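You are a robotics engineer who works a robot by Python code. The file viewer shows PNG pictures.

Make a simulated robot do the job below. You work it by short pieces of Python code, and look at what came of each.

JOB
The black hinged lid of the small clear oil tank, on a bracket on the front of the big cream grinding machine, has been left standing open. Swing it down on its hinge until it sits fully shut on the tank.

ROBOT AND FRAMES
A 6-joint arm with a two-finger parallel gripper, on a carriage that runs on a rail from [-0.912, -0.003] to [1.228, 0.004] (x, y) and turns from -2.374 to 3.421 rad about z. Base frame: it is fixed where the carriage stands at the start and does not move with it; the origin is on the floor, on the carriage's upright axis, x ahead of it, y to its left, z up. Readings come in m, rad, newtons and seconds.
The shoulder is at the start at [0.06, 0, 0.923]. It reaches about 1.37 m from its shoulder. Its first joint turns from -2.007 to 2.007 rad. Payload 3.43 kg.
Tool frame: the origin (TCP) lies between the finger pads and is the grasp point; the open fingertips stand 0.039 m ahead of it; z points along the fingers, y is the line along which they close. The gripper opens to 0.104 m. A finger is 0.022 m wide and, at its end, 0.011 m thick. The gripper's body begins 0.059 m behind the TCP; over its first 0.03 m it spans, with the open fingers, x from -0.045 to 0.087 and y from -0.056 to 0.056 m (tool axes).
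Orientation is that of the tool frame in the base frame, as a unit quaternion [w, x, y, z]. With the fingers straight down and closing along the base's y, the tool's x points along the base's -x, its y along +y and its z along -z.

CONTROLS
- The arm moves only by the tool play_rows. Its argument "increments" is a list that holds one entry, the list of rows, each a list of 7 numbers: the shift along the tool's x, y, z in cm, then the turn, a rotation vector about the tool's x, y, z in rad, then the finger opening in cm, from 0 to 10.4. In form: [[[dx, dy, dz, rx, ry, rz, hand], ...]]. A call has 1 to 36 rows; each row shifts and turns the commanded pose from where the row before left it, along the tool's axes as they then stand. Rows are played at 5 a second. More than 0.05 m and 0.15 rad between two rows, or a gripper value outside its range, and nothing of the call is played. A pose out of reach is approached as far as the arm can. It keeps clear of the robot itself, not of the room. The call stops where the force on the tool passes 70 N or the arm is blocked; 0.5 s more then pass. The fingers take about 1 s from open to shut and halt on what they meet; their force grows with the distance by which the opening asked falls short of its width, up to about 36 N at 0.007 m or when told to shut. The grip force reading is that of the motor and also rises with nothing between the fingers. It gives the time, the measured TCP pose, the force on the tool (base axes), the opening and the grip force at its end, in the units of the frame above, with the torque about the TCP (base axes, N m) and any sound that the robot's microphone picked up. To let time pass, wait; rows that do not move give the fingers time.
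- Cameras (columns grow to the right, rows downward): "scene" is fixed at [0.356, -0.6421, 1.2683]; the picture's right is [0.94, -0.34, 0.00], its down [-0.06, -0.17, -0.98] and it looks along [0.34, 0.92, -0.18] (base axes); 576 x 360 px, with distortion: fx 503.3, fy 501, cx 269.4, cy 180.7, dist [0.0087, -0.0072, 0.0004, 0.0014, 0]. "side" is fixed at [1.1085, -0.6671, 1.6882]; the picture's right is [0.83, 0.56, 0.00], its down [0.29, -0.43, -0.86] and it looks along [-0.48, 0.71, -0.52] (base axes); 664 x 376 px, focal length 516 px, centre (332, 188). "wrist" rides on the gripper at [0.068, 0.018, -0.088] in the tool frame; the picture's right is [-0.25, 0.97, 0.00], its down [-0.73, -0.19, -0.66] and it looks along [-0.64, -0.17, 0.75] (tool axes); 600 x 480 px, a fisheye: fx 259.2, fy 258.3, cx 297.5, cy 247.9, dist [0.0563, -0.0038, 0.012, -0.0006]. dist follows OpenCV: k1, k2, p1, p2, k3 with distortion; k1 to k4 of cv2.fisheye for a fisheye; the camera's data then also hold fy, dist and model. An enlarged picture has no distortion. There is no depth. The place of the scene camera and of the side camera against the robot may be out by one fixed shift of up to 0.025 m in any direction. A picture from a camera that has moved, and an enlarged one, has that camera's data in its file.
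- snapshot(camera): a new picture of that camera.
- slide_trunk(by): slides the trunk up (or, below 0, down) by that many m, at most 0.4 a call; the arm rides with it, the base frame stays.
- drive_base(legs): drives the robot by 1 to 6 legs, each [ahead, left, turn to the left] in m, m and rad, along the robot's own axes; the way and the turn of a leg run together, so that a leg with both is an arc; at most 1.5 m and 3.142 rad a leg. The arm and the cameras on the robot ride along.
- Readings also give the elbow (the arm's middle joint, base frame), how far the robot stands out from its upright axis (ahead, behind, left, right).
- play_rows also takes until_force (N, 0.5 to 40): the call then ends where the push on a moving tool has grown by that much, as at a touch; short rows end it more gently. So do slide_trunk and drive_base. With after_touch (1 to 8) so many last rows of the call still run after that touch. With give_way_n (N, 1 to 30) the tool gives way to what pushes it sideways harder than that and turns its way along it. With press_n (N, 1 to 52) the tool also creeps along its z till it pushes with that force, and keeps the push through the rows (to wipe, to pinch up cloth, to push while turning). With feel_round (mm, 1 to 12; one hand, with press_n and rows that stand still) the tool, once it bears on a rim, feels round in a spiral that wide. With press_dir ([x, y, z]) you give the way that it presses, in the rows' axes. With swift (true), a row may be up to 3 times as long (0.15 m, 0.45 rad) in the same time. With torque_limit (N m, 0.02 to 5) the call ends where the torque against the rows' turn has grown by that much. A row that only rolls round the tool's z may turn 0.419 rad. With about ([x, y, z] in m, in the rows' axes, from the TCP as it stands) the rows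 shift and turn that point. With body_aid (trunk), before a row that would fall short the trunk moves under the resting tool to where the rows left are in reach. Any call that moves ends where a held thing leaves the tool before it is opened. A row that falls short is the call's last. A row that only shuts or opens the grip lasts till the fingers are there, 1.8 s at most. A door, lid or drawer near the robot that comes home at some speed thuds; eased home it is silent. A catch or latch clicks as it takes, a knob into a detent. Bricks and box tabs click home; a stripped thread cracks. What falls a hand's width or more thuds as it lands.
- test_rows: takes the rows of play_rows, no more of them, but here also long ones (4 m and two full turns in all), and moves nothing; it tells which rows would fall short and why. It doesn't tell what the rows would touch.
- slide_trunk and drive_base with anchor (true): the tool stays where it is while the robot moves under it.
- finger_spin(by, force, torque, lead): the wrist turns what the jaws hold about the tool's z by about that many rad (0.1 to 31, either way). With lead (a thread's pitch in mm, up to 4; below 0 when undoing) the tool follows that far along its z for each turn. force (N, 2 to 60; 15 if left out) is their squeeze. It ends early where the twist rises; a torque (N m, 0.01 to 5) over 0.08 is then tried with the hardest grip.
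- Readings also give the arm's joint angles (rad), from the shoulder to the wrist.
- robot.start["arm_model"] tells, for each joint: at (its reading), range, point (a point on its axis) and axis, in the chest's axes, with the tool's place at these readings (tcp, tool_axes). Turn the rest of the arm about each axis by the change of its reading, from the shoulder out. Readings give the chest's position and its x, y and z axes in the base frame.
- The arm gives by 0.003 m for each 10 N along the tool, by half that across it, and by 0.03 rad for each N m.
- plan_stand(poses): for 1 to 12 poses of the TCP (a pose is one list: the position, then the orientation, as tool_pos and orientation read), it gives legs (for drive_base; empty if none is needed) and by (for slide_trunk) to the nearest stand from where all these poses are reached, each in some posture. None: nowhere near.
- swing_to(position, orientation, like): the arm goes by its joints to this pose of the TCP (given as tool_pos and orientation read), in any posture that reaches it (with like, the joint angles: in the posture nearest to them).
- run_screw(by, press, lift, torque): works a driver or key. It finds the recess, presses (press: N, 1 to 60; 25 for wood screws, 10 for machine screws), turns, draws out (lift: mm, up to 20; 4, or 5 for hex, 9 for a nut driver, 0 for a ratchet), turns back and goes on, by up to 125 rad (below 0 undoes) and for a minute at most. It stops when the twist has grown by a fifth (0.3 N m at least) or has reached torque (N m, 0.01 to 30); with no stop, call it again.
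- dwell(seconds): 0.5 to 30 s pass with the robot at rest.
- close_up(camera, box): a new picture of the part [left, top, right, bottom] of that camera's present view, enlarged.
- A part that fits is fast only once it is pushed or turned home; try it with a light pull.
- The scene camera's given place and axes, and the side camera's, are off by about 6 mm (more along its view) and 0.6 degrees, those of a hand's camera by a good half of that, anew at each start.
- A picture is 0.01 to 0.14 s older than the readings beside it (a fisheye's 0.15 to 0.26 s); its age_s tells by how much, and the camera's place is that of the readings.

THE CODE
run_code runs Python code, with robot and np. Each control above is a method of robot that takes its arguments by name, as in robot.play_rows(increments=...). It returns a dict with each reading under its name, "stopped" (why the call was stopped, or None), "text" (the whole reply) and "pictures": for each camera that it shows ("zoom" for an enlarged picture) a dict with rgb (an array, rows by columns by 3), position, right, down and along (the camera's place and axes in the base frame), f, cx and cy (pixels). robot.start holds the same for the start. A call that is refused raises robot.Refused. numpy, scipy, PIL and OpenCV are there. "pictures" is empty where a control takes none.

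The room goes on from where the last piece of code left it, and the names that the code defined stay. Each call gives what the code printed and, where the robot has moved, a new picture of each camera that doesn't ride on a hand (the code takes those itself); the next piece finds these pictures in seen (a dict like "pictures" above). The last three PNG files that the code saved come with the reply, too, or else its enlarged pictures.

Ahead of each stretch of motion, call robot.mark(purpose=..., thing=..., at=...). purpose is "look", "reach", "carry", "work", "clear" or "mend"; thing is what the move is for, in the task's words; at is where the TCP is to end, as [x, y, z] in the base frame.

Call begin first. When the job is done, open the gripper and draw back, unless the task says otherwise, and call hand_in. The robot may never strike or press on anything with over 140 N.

Request:
begin()

```text
The code runs in /workdir/runs/start0.
time_s: 0.0
tool_pos: [0.6731, -0.2254, 1.1541]
orientation: [0.0, 0.0, 1.0, 0.0]
contact_force: [-0.7, 0.8, 0.2]
moment: [0.0, 0.01, -0.03]
grip_width: 0.1041
gripper_force: 0.0
joint angles: [0.353, 0.284, 0.0, 1.843, 0.0, 1.014, -0.353]
elbow: [0.2842, -0.0816, 1.5729]
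trunk travel left (down, up): [-0.538, 0.452]
robot x, y, heading: [-0.0008, 0.0024, 0.002]
stands out: [1.459, 1.142, 0.402, 0.292]
chest position: [-0.0, -0.0005, 0.9236]
chest axes: [[1.0, 0.0, 0.0], [0.0, 1.0, 0.0], [0.0, 0.0, 1.0]]
at 0 s; pictures: scene, side
```

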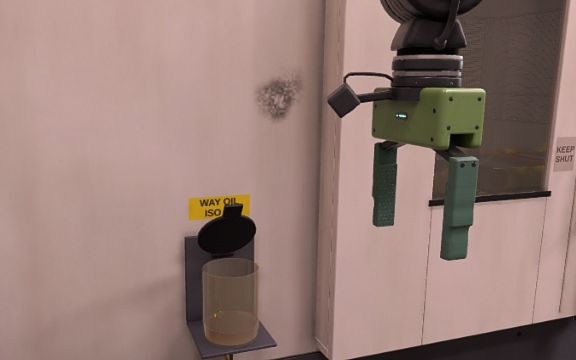

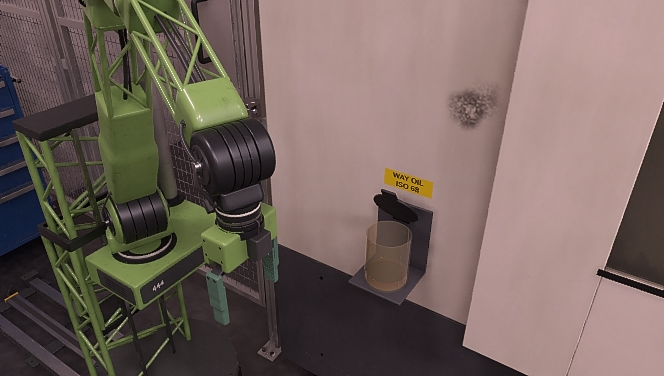

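```python
print(robot.start.keys())
print(robot.start['arm_model'])
for k,v in robot.start['pictures'].items():
    print(k,{a:b for a,b in v.items() if a!='rgb'})
from PIL import Image
z1=robot.close_up(camera='scene',box=[165,185,305,360])
z2=robot.close_up(camera='side',box=[335,160,455,315])
w0=robot.snapshot(camera='wrist')
for n,z in (('z1',z1),('z2',z2),('w0',w0)):
    for k,v in z['pictures'].items():
        print(n,k,v['rgb'].shape,{a:b for a,b in v.items() if a!='rgb'})
        Image.fromarray(v['rgb']).save(n+'.png')
```

```text
dict_keys(['stopped', 'text', 'time_s', 'tool_pos', 'orientation', 'contact_force', 'moment', 'grip_width', 'gripper_force', 'joint angles', 'elbow', 'trunk travel left (down, up)', 'robot x, y, heading', 'stands out', 'chest position', 'chest axes', 'pictures', 'arm_model'])
{'at': [0.35273, 0.28501, 0.0, 1.84237, 0.0, 1.01439, -0.35291], 'range': [[-1.95477, 1.95477], [-0.31416, 2.70526], [0.0, 0.0], [0.03491, 2.56563], [-2.86234, 2.86234], [-2.00713, 2.00713], [-3.00197, 3.00197]], 'point': [[0.06, 0.0, -0.1], [0.06, 0.0, 0.0], [0.1146, -0.0201, 0.1987], [0.2838, -0.0824, 0.6491], [0.4241, -0.1341, 0.6108], [0.6734, -0.2258, 0.4455], [0.6733, -0.2258, 0.3755]], 'axis': [[0.0, 0.0, -1.0], [0.3455, 0.9384, 0.0], [0.0, 0.0, 0.0], [0.3455, 0.9384, 0.0], [0.7968, -0.2934, -0.5283], [0.3455, 0.9384, 0.0], [-0.0002, 0.0, -1.0]], 'slides': [False, False, False, False, False, False, False], 'tcp': [0.6733, -0.2258, 0.231], 'tool_axes': [[-1.0, -0.0001, 0.0002], [-0.0001, 1.0, 0.0], [-0.0002, 0.0, -1.0]]}
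scene {'position': array([ 0.356 , -0.6421,  1.2683]), 'right': array([ 0.9391, -0.3435,  0.    ]), 'down': array([-0.0628, -0.1717, -0.9831]), 'along': array([ 0.3377,  0.9233, -0.1828]), 'f': 503.3, 'cx': 269.4, 'cy': 180.7, 'fy': 501.0, 'dist': array([ 0.0087, -0.0072,  0.0004,  0.0014,  0.    ]), 'model': 'radial', 'age_s': 0.092}
wrist {'position': array([ 0.6027, -0.2062,  1.242 ]), 'right': array([0.2531, 0.9674, 0.0016]), 'down': array([ 0.7291, -0.1918,  0.657 ]), 'along': array([ 0.636 , -0.1652, -0.7539]), 'f': 259.2, 'cx': 297.5, 'cy': 247.9, 'fy': 258.3, 'dist': array([ 0.0563, -0.0038,  0.012 , -0.0006]), 'model': 'fisheye', 'age_s': 0.22}
side {'position': array([ 1.1085, -0.6671,  1.6882]), 'right': array([0.8284, 0.5602, 0.    ]), 'down': array([ 0.2898, -0.4286, -0.8558]), 'along': array([-0.4794,  0.7089, -0.5174]), 'f': 516.5, 'cx': 332.0, 'cy': 188.0, 'age_s': 0.056}
z1 zoom (358, 576, 3) {'position': array([ 0.356 , -0.6421,  1.2683]), 'right': array([ 0.9391, -0.3435,  0.    ]), 'down': array([-0.0628, -0.1717, -0.9831]), 'along': array([ 0.3377,  0.9233, -0.1828]), 'f': 1027.5, 'cx': 358.2, 'cy': -9.0, 'age_s': 0.092}
z2 zoom (376, 664, 3) {'position': array([ 1.1085, -0.6671,  1.6882]), 'right': array([0.8284, 0.5602, 0.    ]), 'down': array([ 0.2898, -0.4286, -0.8558]), 'along': array([-0.4794,  0.7089, -0.5174]), 'f': 1253.0, 'cx': 179.2, 'cy': 67.9, 'age_s': 0.056}
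w0 wrist (480, 600, 3) {'position': array([ 0.6027, -0.2062,  1.242 ]), 'right': array([0.2531, 0.9674, 0.0016]), 'down': array([ 0.7291, -0.1918,  0.657 ]), 'along': array([ 0.636 , -0.1652, -0.7539]), 'f': 259.2, 'cx': 297.5, 'cy': 247.9, 'fy': 258.3, 'dist': array([ 0.0563, -0.0038,  0.012 , -0.0006]), 'model': 'fisheye', 'age_s': 0.22}
at 0 s; pictures: z1.png, z2.png, w0.png
```

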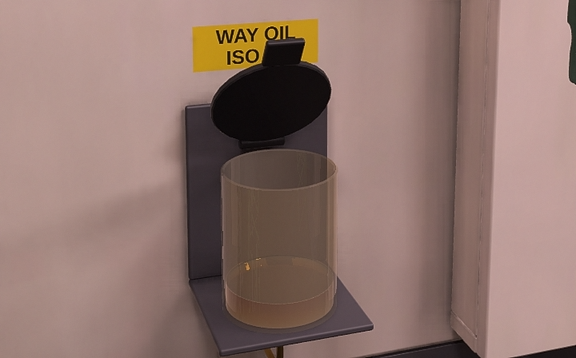

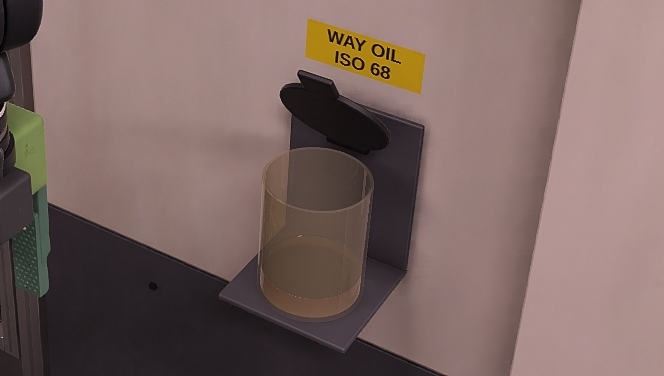

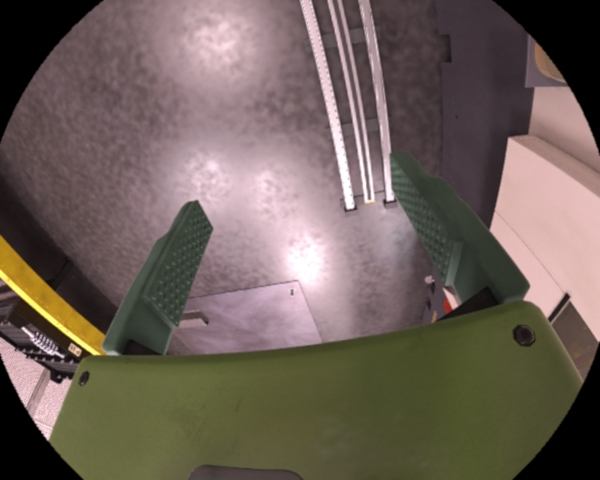

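```python
z3=robot.close_up(camera='scene',box=[180,200,276,285])
z4=robot.close_up(camera='side',box=[345,182,445,252])
for n,z in (('z3',z3),('z4',z4)):
    for k,v in z['pictures'].items():
        print(n,k,v['rgb'].shape,{a:b for a,b in v.items() if a!='rgb'})
        im=(255*(v['rgb']/255.)**0.55).astype(np.uint8)
        Image.fromarray(im).resize((im.shape[1]*2,im.shape[0]*2),Image.BICUBIC).save(n+'.png')
```

```text
z3 zoom (358, 576, 3) {'position': array([ 0.356 , -0.6421,  1.2683]), 'right': array([ 0.9391, -0.3435,  0.    ]), 'down': array([-0.0628, -0.1717, -0.9831]), 'along': array([ 0.3377,  0.9233, -0.1828]), 'f': 2112.4, 'cx': 461.7, 'cy': -81.5, 'age_s': 0.092}
z4 zoom (376, 664, 3) {'position': array([ 1.1085, -0.6671,  1.6882]), 'right': array([0.8284, 0.5602, 0.    ]), 'down': array([ 0.2898, -0.4286, -0.8558]), 'along': array([-0.4794,  0.7089, -0.5174]), 'f': 2774.5, 'cx': -6.4, 'cy': 32.2, 'age_s': 0.056}
at 0 s; pictures: z3.png, z4.png
```

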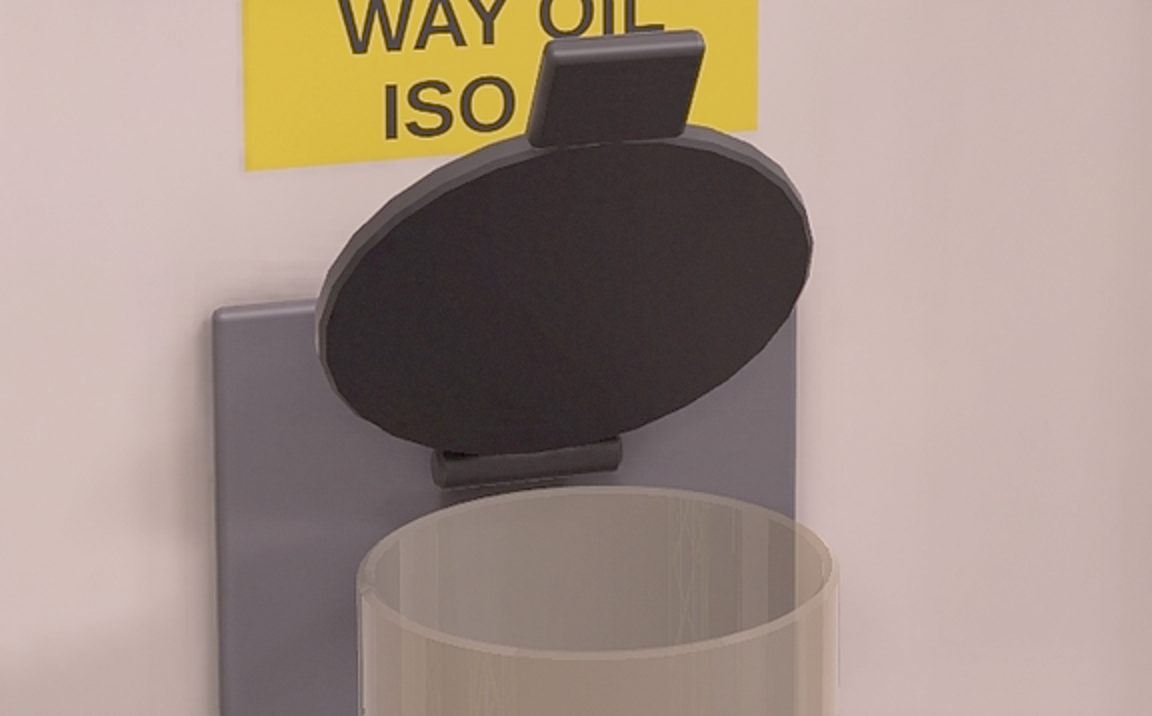

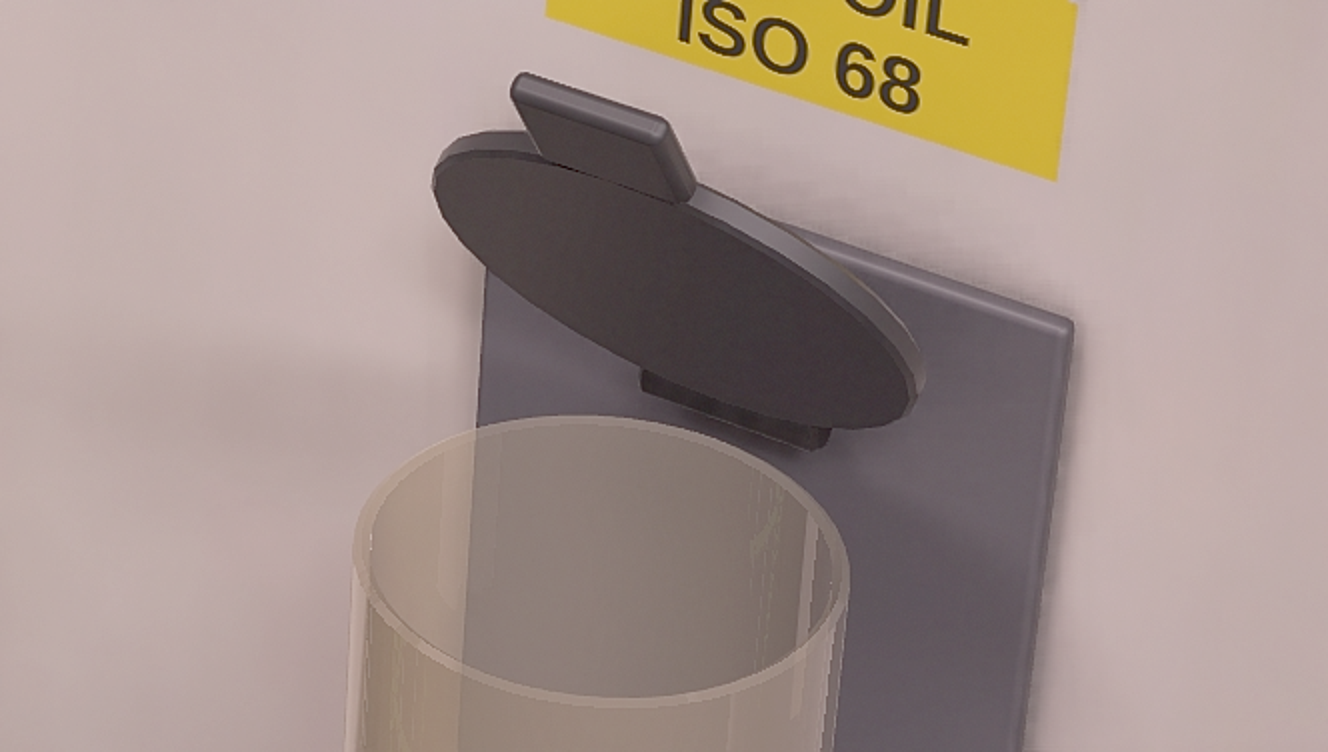

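```python
def ray(c,u,v):
    d=c['along']+c['right']*(u-c['cx'])/c['f']+c['down']*(v-c['cy'])/c.get('fy',c['f'])
    return np.array(c['position']),d/np.linalg.norm(d)
def tri(*rs):
    A=np.zeros((3,3));b=np.zeros(3)
    for o,d in rs:
        M=np.eye(3)-np.outer(d,d);A+=M;b+=M@o
    p=np.linalg.solve(A,b)
    return p,[np.linalg.norm(np.cross(p-o,d)) for o,d in rs]
def proj(c,p):
    q=np.array(p)-c['position']
    z=q@c['along']
    return np.stack([c['cx']+c['f']*(q@c['right'])/z,c['cy']+c.get('fy',c['f'])*(q@c['down'])/z],-1)
c1,c2,c3,c4=[z['pictures']['zoom'] for z in (z1,z2,z3,z4)]
np.set_printoptions(precision=4,suppress=True)
P={'tabL':((546,44),(517,77)),'tabR':((703,34),(665,122)),
'tabbaseR':((684,132),(690,195)),
'hingeL':((436,470),(643,378)),'hingeR':((620,453),(824,437)),
'plateTL':((213,310),None),'labelBR':((757,130),(1057,181))}
for k,(a,b) in P.items():
    if b is None: continue
    print(k,*tri(ray(c3,a[0]/2,a[1]/2),ray(c4,b[0]/2,b[1]/2)))
Q={'labelTL':((192,27),(307,18)),'labelBL':((193,72),(305,57)),'labelTR':((318,19),(425,53)),'shelfFL':((221,351),(219,294)),'shelfFR':((373,325),(345,349))}
for k,(a,b) in Q.items():
    print(k,*tri(ray(c1,*a),ray(c2,*b)))
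z5=robot.close_up(camera='scene',box=[350,130,500,270])
z6=robot.close_up(camera='side',box=[185,220,305,335])
for n,z in (('z5',z5),('z6',z6)):
    for k,v in z['pictures'].items():
        print(n,k,v['rgb'].shape,{a:b for a,b in v.items() if a!='rgb'})
        im=(255*(v['rgb']/255.)**0.6).astype(np.uint8)
        im=Image.fromarray(im).resize((im.shape[1]*2,im.shape[0]*2),Image.BICUBIC)
        from PIL import ImageDraw
        dr=ImageDraw.Draw(im)
        tp=np.array(robot.start['tool_pos'])
        for sy in (-1,1):
            for sx in (-1,1):
                for yy in (0.052,0.063):
                    u=proj(v,tp+[sx*0.011,sy*yy,-0.039])*2
                    dr.ellipse([u[0]-2,u[1]-2,u[0]+2,u[1]+2],fill='red')
        im.save(n+'.png')
```

```text
tabL [0.6049 0.2908 1.0379] [np.float64(0.002850872045245316), np.float64(0.0028508720452454276)]
tabR [0.6428 0.291  1.0379] [np.float64(0.0019736940991731586), np.float64(0.0019736940991733278)]
tabbaseR [0.6427 0.307  1.0101] [np.float64(0.001978582093483411), np.float64(0.001978582093483436)]
hingeL [0.5982 0.3799 0.9042] [np.float64(0.004422197507372544), np.float64(0.00442219750737268)]
hingeR [0.6478 0.3824 0.903 ] [np.float64(0.003472959454552287), np.float64(0.0034729594545521523)]
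labelBR [0.6924 0.4027 0.9822] [np.float64(0.0028097301674482157), np.float64(0.002809730167448192)]
labelTL [0.5541 0.3993 1.0331] [np.float64(0.0029770221503339577), np.float64(0.0029770221503341143)]
labelBL [0.5541 0.3999 0.9841] [np.float64(0.0034517253310328423), np.float64(0.0034517253310328753)]
labelTR [0.6922 0.402  1.0319] [np.float64(0.0018106467621874566), np.float64(0.001810646762187776)]
shelfFL [0.5442 0.2465 0.7484] [np.float64(0.00423936699890975), np.float64(0.004239366998909557)]
shelfFR [0.7006 0.251  0.7445] [np.float64(0.00344250777906542), np.float64(0.0034425077790653964)]
z5 zoom (358, 576, 3) {'position': array([ 0.356 , -0.6421,  1.2683]), 'right': array([ 0.9391, -0.3435,  0.    ]), 'down': array([-0.0628, -0.1717, -0.9831]), 'along': array([ 0.3377,  0.9233, -0.1828]), 'f': 1283.0, 'cx': -107.5, 'cy': 129.7, 'age_s': 0.092}
z6 zoom (376, 664, 3) {'position': array([ 1.1085, -0.6671,  1.6882]), 'right': array([0.8284, 0.5602, 0.    ]), 'down': array([ 0.2898, -0.4286, -0.8558]), 'along': array([-0.4794,  0.7089, -0.5174]), 'f': 1688.8, 'cx': 616.5, 'cy': -104.6, 'age_s': 0.056}
at 0 s; pictures: z5.png, z6.png
```

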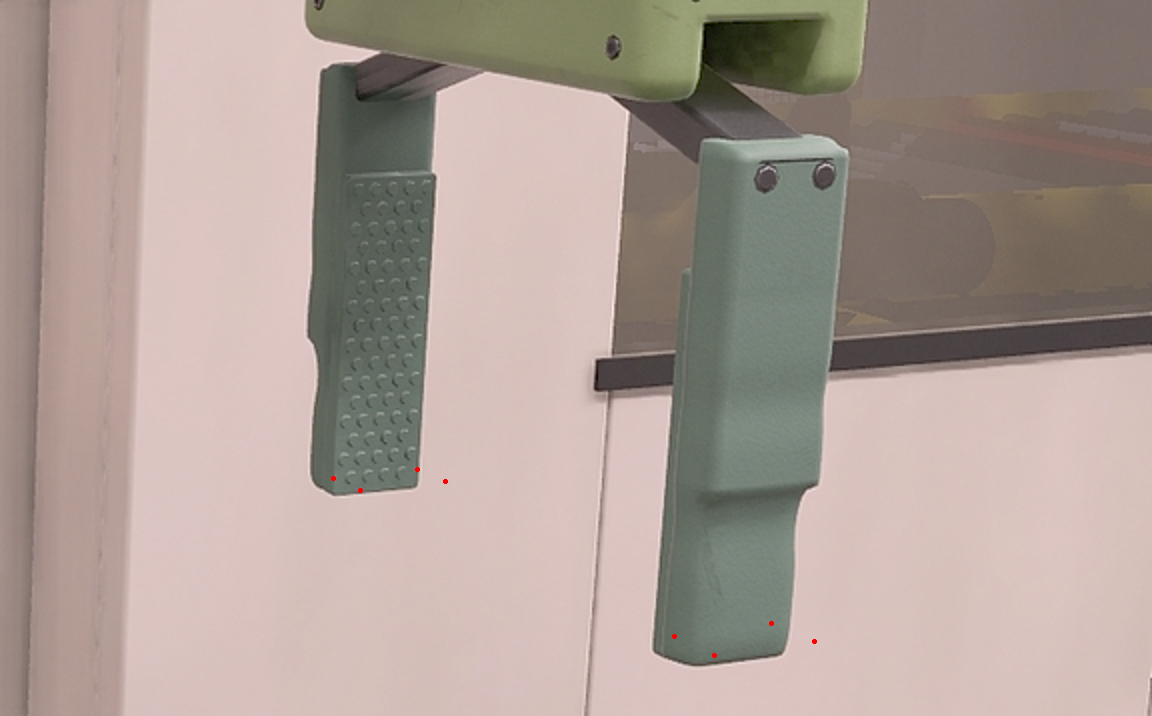

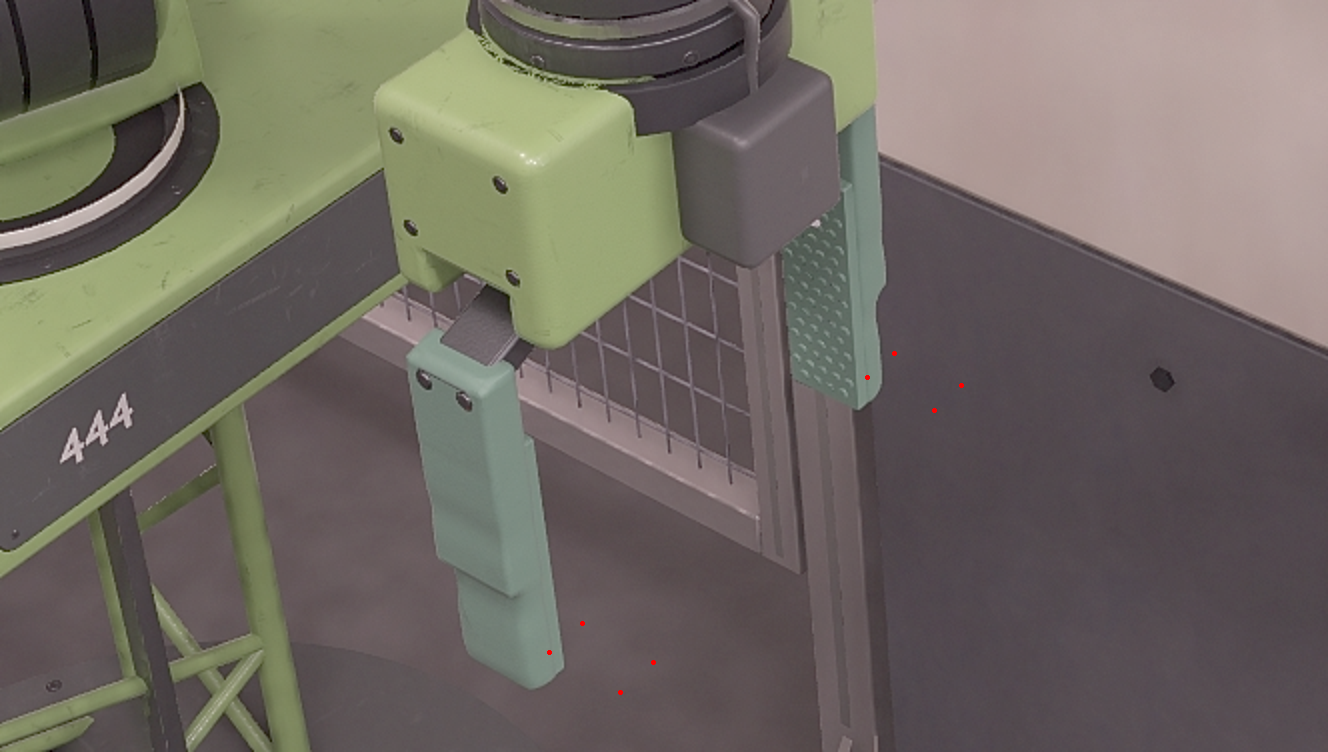

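```python
from scipy.optimize import least_squares
from scipy.spatial.transform import Rotation as Rot
c5,c6=z5['pictures']['zoom'],z6['pictures']['zoom']
tp=np.array(robot.start['tool_pos'])
def adj(c,d):
    R=Rot.from_rotvec(d[3:]).as_matrix()
    e=dict(c);e['position']=c['position']+d[:3]
    for k in('right','down','along'): e[k]=R@c[k]
    return e
known=[]
for (x,y),uv in {(-.011,.052):(333,495),(.011,.052):(418,487),(-.011,.063):(309,483),(-.011,-.063):(692,667),(.011,-.063):(788,655),(-.011,-.052):(652,652)}.items():
    known.append((0,c5,tp+[x,y,-.039],np.array(uv)/2))
for (x,y),uv in {(.011,.052):(857,411),(-.011,.052):(791,379),(.011,.063):(884,390),(.011,-.063):(535,692),(-.011,-.063):(464,653),(.011,-.052):(566,665)}.items():
    known.append((1,c6,tp+[x,y,-.039],np.array(uv)/2))
pairs={}
for k,(a,b) in P.items():
    if b is not None: pairs[k]=((c3,np.array(a)/2),(c4,np.array(b)/2))
for k,(a,b) in Q.items(): pairs[k]=((c1,np.array(a)),(c2,np.array(b)))
names=list(pairs)
rim0=np.array([(358,588),(400,535),(480,499),(595,486),(720,496),(800,524),(838,570),(800,618),(720,647),(600,660),(480,650),(400,627)])/2
rim1=np.array([(352,550),(380,483),(470,430),(580,415),(700,433),(800,490),(850,580),(820,645),(740,692),(630,708),(500,685),(400,628)])/2
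def backz(c,uv,z):
    o,d=ray(c,*uv);return o+d*(z-o[2])/d[2]
def res(x):
    s=x[:3];D=[np.r_[s+x[3:6],x[6:9]],np.r_[s+x[9:12],x[12:15]]]
    r=[s/0.014,x[3:6]/0.005,x[6:9]/0.007,x[9:12]/0.005,x[12:15]/0.007]
    for i,c,p,uv in known: r.append((proj(adj(c,D[i]),p)-uv)/2.0)
    pts=dict(zip(names,x[19:].reshape(-1,3)))
    for k in names:
        for i,(c,uv) in enumerate(pairs[k]): r.append((proj(adj(c,D[i]),pts[k])-uv)/(1.0 if 'label' in k else 2.0))
    cx,cy,cz,cr=x[15:19]
    for i,(c,rim) in enumerate(((c3,rim0),(c4,rim1))):
        ca=adj(c,D[i])
        r.append(np.array([(np.linalg.norm(backz(ca,uv,cz)[:2]-[cx,cy])-cr)/0.002 for uv in rim]))
    r.append(np.array([pts['labelTL'][2]-pts['labelTR'][2],pts['labelBL'][2]-pts['labelBR'][2],pts['shelfFL'][2]-pts['shelfFR'][2]])/0.001)
    return np.concatenate(r)
x0=np.r_[np.zeros(15),0.62,0.31,0.9,0.06,np.concatenate([tri(*[ray(c,*uv) for c,uv in pairs[k]])[0] for k in names])]
sol=least_squares(res,x0,x_scale=0.01)
x=sol.x
cov=np.linalg.inv(sol.jac.T@sol.jac);sd=np.sqrt(np.diag(cov))
print(sol.cost,x[:15]);print('rim',x[15:19],sd[15:19])
for k,p,s in zip(names,x[19:].reshape(-1,3),sd[19:].reshape(-1,3)): print(k,p,s)
D=[np.r_[x[:3]+x[3:6],x[6:9]],np.r_[x[:3]+x[9:12],x[12:15]]]
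S=adj(robot.start['pictures']['scene'],D[0]);Sd=adj(robot.start['pictures']['side'],D[1])
print('cabinet corner',tri(ray(S,329,358),ray(Sd,463,346)))
```

```text
9.075268548417021 [ 0.0111  0.0072 -0.002  -0.0014  0.0001  0.0012 -0.0064 -0.0073  0.0004
  0.0028  0.0008 -0.0014  0.0045  0.0006 -0.0035]
rim [0.6375 0.3338 0.8905 0.06  ] [0.0022 0.0056 0.0034 0.0006]
tabL [0.6186 0.3111 1.0314] [0.002  0.0049 0.0026]
tabR [0.6569 0.3108 1.0319] [0.002  0.0049 0.0026]
tabbaseR [0.6569 0.327  1.0037] [0.0021 0.0051 0.0028]
hingeL [0.6124 0.4015 0.8959] [0.0024 0.0065 0.0038]
hingeR [0.6625 0.4032 0.8952] [0.0024 0.0064 0.0038]
labelBR [0.7073 0.4237 0.9755] [0.0023 0.0061 0.0032]
labelTL [0.567  0.4226 1.0256] [0.0025 0.0064 0.003 ]
labelBL [0.5672 0.4234 0.9758] [0.0025 0.0065 0.0032]
labelTR [0.7069 0.4233 1.0256] [0.0024 0.0062 0.003 ]
shelfFL [0.5583 0.2664 0.7382] [0.0027 0.0064 0.0048]
shelfFR [0.7164 0.2669 0.7381] [0.0027 0.0061 0.0048]
cabinet corner (array([0.8771, 0.3301, 0.6329]), [np.float64(0.005929234813859971), np.float64(0.005929234813859919)])
at 0 s; pictures: none, as the robot has not moved
```

```python
def q2R(q): return Rot.from_quat([q[1],q[2],q[3],q[0]])
def mkrows(p0,R0,poses):
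    rows=[];p=np.array(p0);R=R0
    for pn,Rn,g in poses:
        rows.append([*(R.inv().apply(pn-p)*100),*((R.inv()*Rn).as_rotvec()),g]);p=pn;R=Rn
    return [[[float(v) for v in r] for r in rows]]
a=np.radians(15)
tz=np.array([0,np.sin(a),-np.cos(a)]);tx=np.array([0,-np.cos(a),-np.sin(a)]);ty=np.cross(tz,tx)
Rg=Rot.from_matrix(np.c_[tx,ty,tz])
R0=q2R(robot.start['orientation']);p0=tp.copy()
p1=np.array([0.6375,0.328,1.122])
N=20
poses=[]
rv=(R0.inv()*Rg).as_rotvec()
for i in range(1,N+1):
    s=0.5-0.5*np.cos(np.pi*i/N)
    p=p0+(p1-p0)*s; p[2]=p0[2]+(p1[2]-p0[2])*s**3
    poses.append((p,R0*Rot.from_rotvec(rv*s),max(0,10.4*(1-i/12))))
rows1=mkrows(p0,R0,poses)
print(np.abs(np.array(rows1[0])).max(0))
H=np.array([0.6375,0.402,0.8955])
def arc(th,r=0.145,L=0.039,t=0.003):
    th=np.radians(th)
    e=H+r*np.array([0,-np.cos(th),np.sin(th)])+t*np.array([0,np.sin(th),np.cos(th)])
    return e-0.011*tx-L*tz
print(robot.test_rows(increments=mkrows(p0,R0,poses+[(arc(t),Rg,0) for t in (58,45,30,15,0,-3)]))['text'])
```

```text
[3.1753 3.7507 1.0739 0.0161 0.0161 0.1221 9.5333]
would fall short: row 17, 18, 19, 20, 21, 22 (row 17: the arm would meet the robot's body; short by 0.023 m and 0.07 rad; another posture of the arm reaches the last pose; with body_aid the robot looks for a place from which the rows are in reach)
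at 0 s; pictures: scene, side
```

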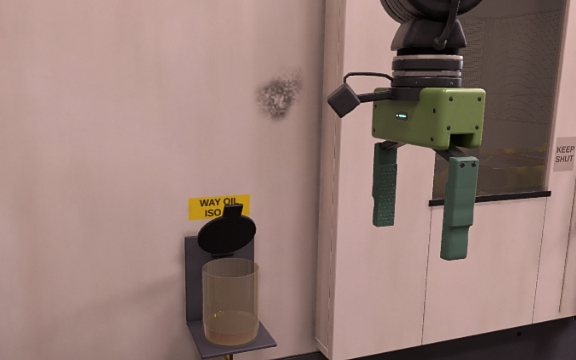

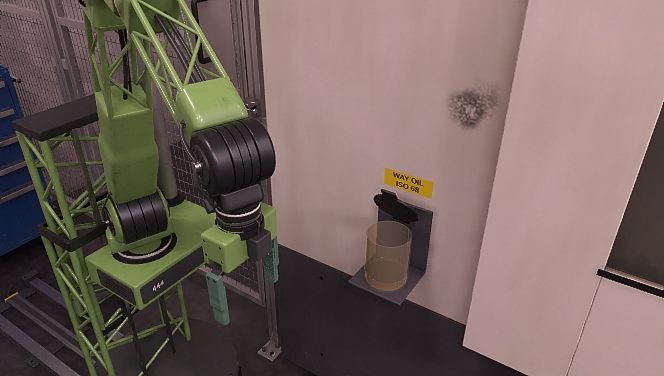

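```python
am=robot.start['arm_model']
def fk(q,chest=np.array(robot.start['chest position'])):
    R=Rot.identity();t=np.zeros(3);pts=[]
    for i in range(7):
        ax=np.array(am['axis'][i]);pt=np.array(am['point'][i])
        pts.append(R.apply(pt)+t+chest)
        Ri=Rot.from_rotvec(ax*(q[i]-am['at'][i]))
        t=t+R.apply(pt-Ri.apply(pt));R=R*Ri
    return R.apply(am['tcp'])+t+chest,R*Rot.from_matrix(np.array(am['tool_axes']).T),np.array(pts)
def ik(p,R,q0):
    def f(q):
        pp,RR,_=fk(q);return np.r_[pp-p,0.3*(RR*R.inv()).as_rotvec(),q[2]]
    return least_squares(f,q0).x
q=np.array(am['at'])
for i,(p,R,g) in enumerate(poses+[(arc(t),Rg,0) for t in (58,45,30,15,0,-3)]):
    q=ik(p,R,q)
    if i>12: print(i+1,p,q)
def R2q(R):
    q=R.as_quat();return [float(q[3]),float(q[0]),float(q[1]),float(q[2])]
print(robot.plan_stand(poses=[[*map(float,p),*R2q(Rg)] for p in (p1,arc(58),arc(30),arc(-3))])['text'])
def trial(yaw,tilt,tiltx=0):
    Rg=Rot.from_rotvec([0,np.radians(tiltx),0])*Rot.from_rotvec([np.radians(tilt),0,0])*Rot.from_rotvec([0,0,np.radians(yaw)])*R0
    rv=(R0.inv()*Rg).as_rotvec();ps=[]
    for i in range(1,N+1):
        s=0.5-0.5*np.cos(np.pi*i/N)
        p=p0+(p1-p0)*s; p[2]=p0[2]+(p1[2]-p0[2])*s**3
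        ps.append((p,R0*Rot.from_rotvec(rv*s),max(0,10.4*(1-i/12))))
    print(yaw,tilt,tiltx,robot.test_rows(increments=mkrows(p0,R0,ps+[(arc(t),Rg,0) for t in (58,45,30,15,0,-3)]))['text'])
for args in ((0,15),(0,25),(90,5),(90,25),(45,15),(90,15,10),(90,15,20),(0,15,15)): trial(*args)
```

```text
14 [0.6448 0.2139 1.138 ] [-0.2848  0.233  -0.      1.9758  0.2592  0.8548 -1.1228]
15 [0.6427 0.247  1.1341] [-0.3319  0.2477  0.      1.9649  0.2778  0.8474 -1.183 ]
16 [0.6409 0.2752 1.1303] [-0.371   0.2622 -0.      1.9534  0.2934  0.8418 -1.2354]
17 [0.6394 0.2978 1.127 ] [-0.4018  0.2751  0.      1.9427  0.3057  0.8378 -1.2783]
18 [0.6384 0.3145 1.1243] [-0.4238  0.2854  0.      1.934   0.3146  0.8352 -1.3101]
19 [0.6377 0.3246 1.1226] [-0.4371  0.2919  0.      1.9283  0.32    0.8338 -1.3297]
20 [0.6375 0.328  1.122 ] [-0.4415  0.2941  0.      1.9264  0.3217  0.8333 -1.3363]
21 [0.6375 0.3282 1.0606] [-0.4419  0.3466 -0.      2.0001  0.3653  0.7144 -1.3967]
22 [0.6375 0.3021 1.0407] [-0.4043  0.3536 -0.      2.0439  0.3898  0.6768 -1.4639]
23 [0.6375 0.2785 1.0111] [-0.3691  0.3749  0.      2.0925  0.4274  0.6217 -1.5446]
24 [0.6375 0.2632 0.9764] [-0.346   0.4093 -0.      2.1359  0.4781  0.5577 -1.6279]
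25 [0.6375 0.2575 0.939 ] [-0.3372  0.4542 -0.      2.1708  0.5454  0.4903 -1.7142]
26 [0.6375 0.2576 0.9314] [-0.3373  0.4642 -0.      2.1765  0.561   0.477  -1.7318]
legs: [[0.0, 0.0, 0.262]]
by: 0.0
0 15 0 would fall short: row 17, 18, 19, 20, 21, 22 (row 17: the arm would meet the robot's body; short by 0.021 m and 0.017 rad; another posture of the arm reaches the last pose; with body_aid the robot looks for a place from which the rows are in reach)
0 25 0 would fall short: row 19, 20, 21 (row 19: the arm would meet the robot's body; short by 0.011 m and 0.017 rad; another posture of the arm reaches the last pose; with body_aid the robot looks for a place from which the rows are in reach)
90 5 0 would fall short: row 15, 16, 17, 18, 19, 20, 21, 22, 23, 24, 25, 26 (row 15: the arm would meet the robot's body; short by 0.004 m and 0.017 rad; no clear posture reaches the last pose from here; it does with the tool turned by [0.0, 0.262, 0.017] rad about the base axes; with body_aid the robot looks for a place from which the rows are in reach)
90 25 0 would fall short: row 19, 20, 21 (row 19: the arm would meet the robot's body; short by 0.011 m and 0.035 rad; another posture of the arm reaches the last pose; with body_aid the robot looks for a place from which the rows are in reach)
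45 15 0 would fall short: row 17, 18, 19, 20, 21, 22 (row 17: the arm would meet the robot's body; short by 0.023 m and 0.035 rad; another posture of the arm reaches the last pose; with body_aid the robot looks for a place from which the rows are in reach)
90 15 10 would fall short: row 17, 18, 19, 20, 21, 22 (row 17: the arm would meet the robot's body; short by 0.006 m and 0.017 rad; another posture of the arm reaches the last pose; with body_aid the robot looks for a place from which the rows are in reach)
90 15 20 would fall short: row 18, 19, 20, 21 (row 18: the arm would meet the robot's body; short by 0.008 m and 0.017 rad; another posture of the arm reaches the last pose; with body_aid the robot looks for a place from which the rows are in reach)
0 15 15 would fall short: row 18, 19, 20, 21, 22 (row 18: the arm would meet the robot's body; short by 0.017 m and 0.017 rad; another posture of the arm reaches the last pose; with body_aid the robot looks for a place from which the rows are in reach)
at 0 s; pictures: scene, side
```

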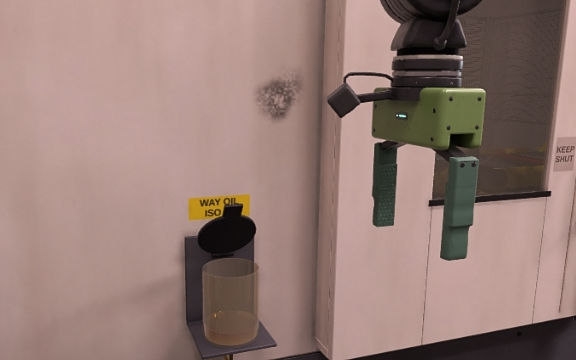

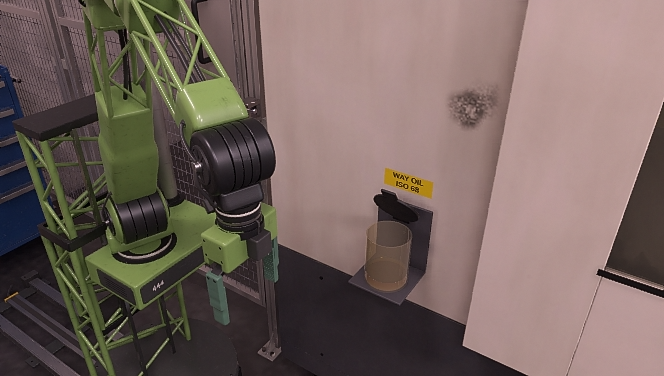

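```python
za=robot.close_up(camera='side',box=[0,0,330,190])
zb=robot.close_up(camera='side',box=[0,150,400,376])
for n,z in (('za',za),('zb',zb)):
    v=z['pictures']['zoom']
    im=(255*(v['rgb']/255.)**0.6).astype(np.uint8)
    Image.fromarray(im).resize((im.shape[1]*2,im.shape[0]*2),Image.BICUBIC).save(n+'.png')
print('post foot',backz(Sd,(271,352),0))
for args in ((90,30),(90,30,10),(90,25,20),(90,33),(0,33)): trial(*args)
```

```text
post foot [0.0858 0.4376 0.    ]
90 30 0 every row is in reach
90 30 10 every row is in reach
90 25 20 every row is in reach
90 33 0 every row is in reach
0 33 0 every row is in reach
at 0 s; pictures: scene, side, za.png, zb.png
```

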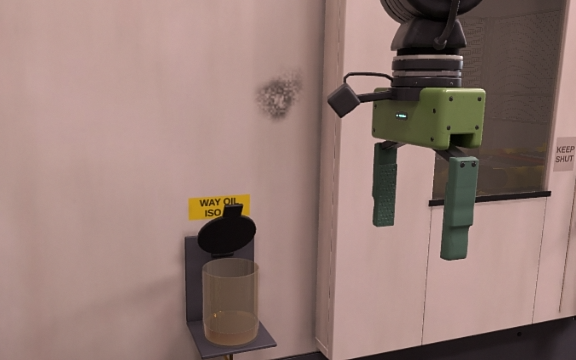

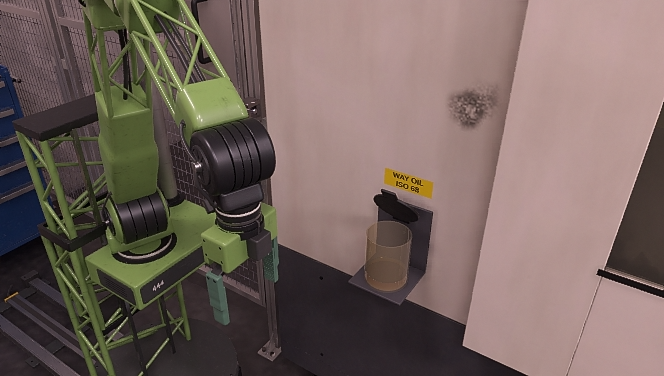

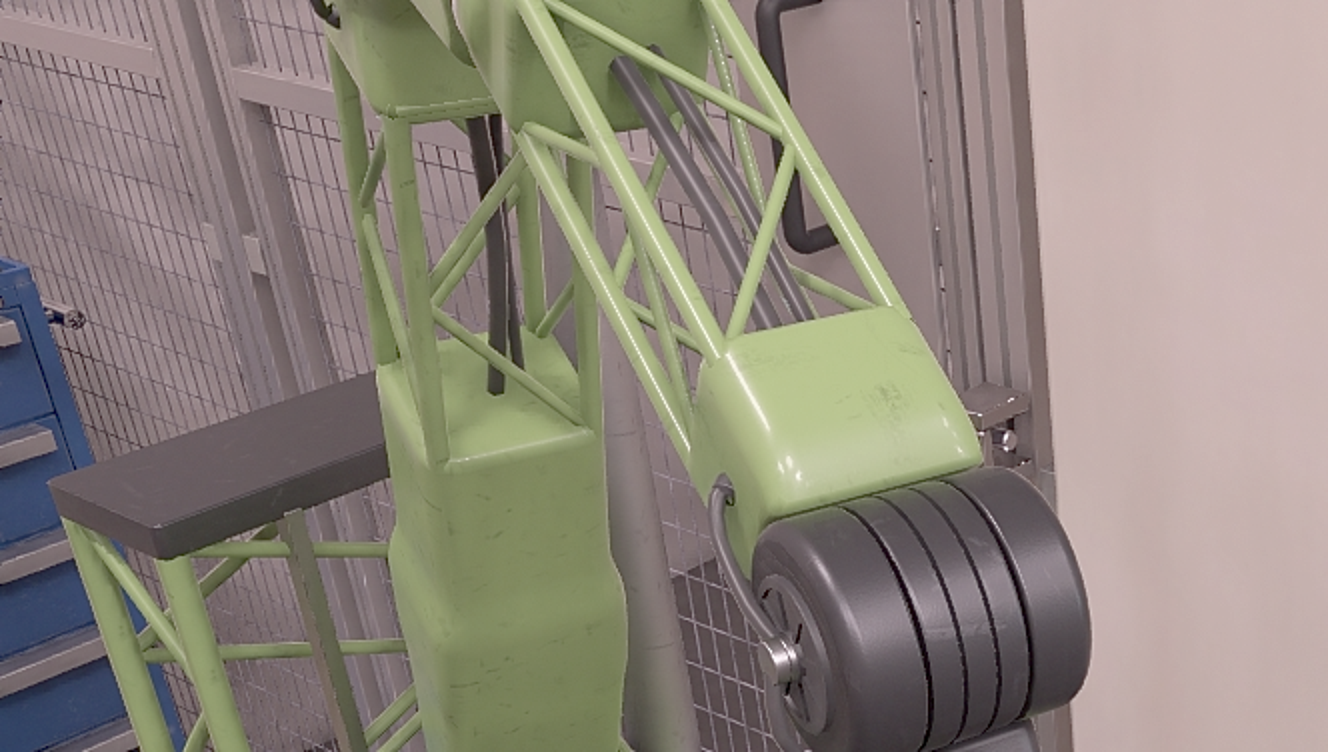

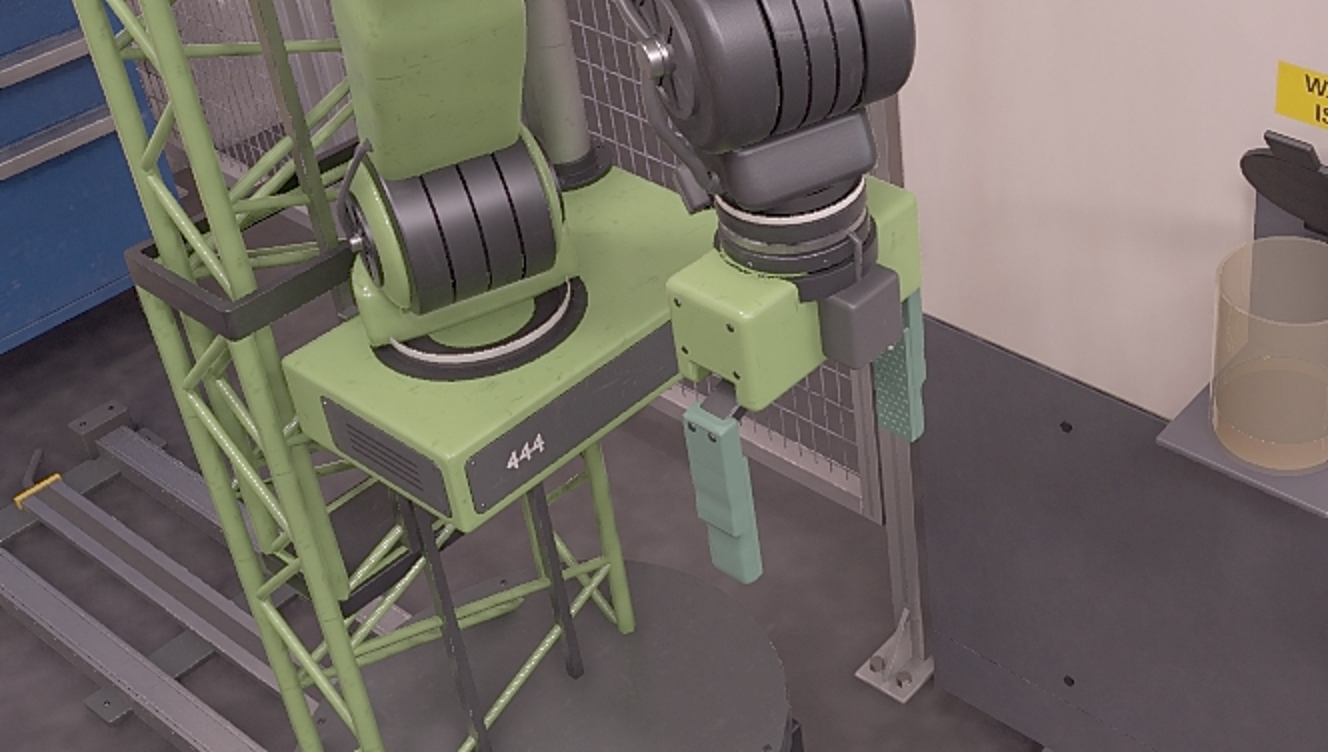

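```python
a=np.radians(30)
tz=np.array([0,np.sin(a),-np.cos(a)]);tx=np.array([0,-np.cos(a),-np.sin(a)]);ty=np.cross(tz,tx)
Rg=Rot.from_matrix(np.c_[tx,ty,tz])
p1=np.array([0.6375,0.312,1.115])
rv=(R0.inv()*Rg).as_rotvec();poses=[]
for i in range(1,N+1):
    s=0.5-0.5*np.cos(np.pi*i/N)
    p=p0+(p1-p0)*s; p[2]=p0[2]+(p1[2]-p0[2])*s**3
    poses.append((p,R0*Rot.from_rotvec(rv*s),max(0,10.4*(1-i/12))))
rows1=mkrows(p0,R0,poses)
t=robot.test_rows(increments=rows1)['text'];print(t)
if 'every row' in t:
    robot.mark(purpose='reach',thing='black hinged lid of the oil tank',at=[float(v) for v in p1])
    r1=robot.play_rows(increments=rows1);print(r1['text'])
def save(n,z,g=0.6,k=2):
    v=list(z['pictures'].values())[0]
    im=(255*(v['rgb']/255.)**g).astype(np.uint8)
    im=Image.fromarray(im).resize((im.shape[1]*k,im.shape[0]*k),Image.BICUBIC);im.save(n+'.png')
    return v,im
def overlay(n,z,Di,pts):
    v,im=save(n,z);dr=ImageDraw.Draw(im)
    for p in pts:
        u=proj(adj(v,Di),p)*2;dr.ellipse([u[0]-2,u[1]-2,u[0]+2,u[1]+2],fill='red')
    im.save(n+'.png');return v
def tips(r,L=0.039):
    R=q2R(r['orientation']);return [np.array(r['tool_pos'])+R.apply([sx*.011,sy*.011,L]) for sx in(-1,1) for sy in(-1,1)]
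ca=overlay('a',robot.close_up(camera='scene',box=[170,130,300,265]),D[0],tips(r1))
cb=overlay('b',robot.close_up(camera='side',box=[330,120,450,230]),D[1],tips(r1))
cw,_=save('w',robot.snapshot(camera='wrist'),0.8)
```

```text
every row is in reach
time_s: 4.5
tool_pos: [0.6383, 0.3109, 1.1147]
orientation: [0.182, -0.682, 0.684, 0.184]
contact_force: [0.2, -0.3, 0.2]
moment: [-0.01, -0.02, -0.03]
grip_width: 0.0002
gripper_force: 32.1
joint angles: [-0.339, 0.286, 0.0, 2.014, 0.721, 0.796, -1.735]
elbow: [0.2857, 0.0804, 1.5727]
joints allow a turn about the tool's z of: [4.712, -1.222]
trunk travel left (down, up): [-0.538, 0.452]
robot x, y, heading: [-0.0008, 0.0024, 0.002]
stands out: [1.459, 1.142, 0.403, 0.247]
chest position: [-0.0, -0.0004, 0.9237]
chest axes: [[1.0, 0.0, 0.0], [0.0, 1.0, -0.0001], [0.0, 0.0001, 1.0]]
at 4 s; pictures: scene, side, a.png, b.png, w.png
```

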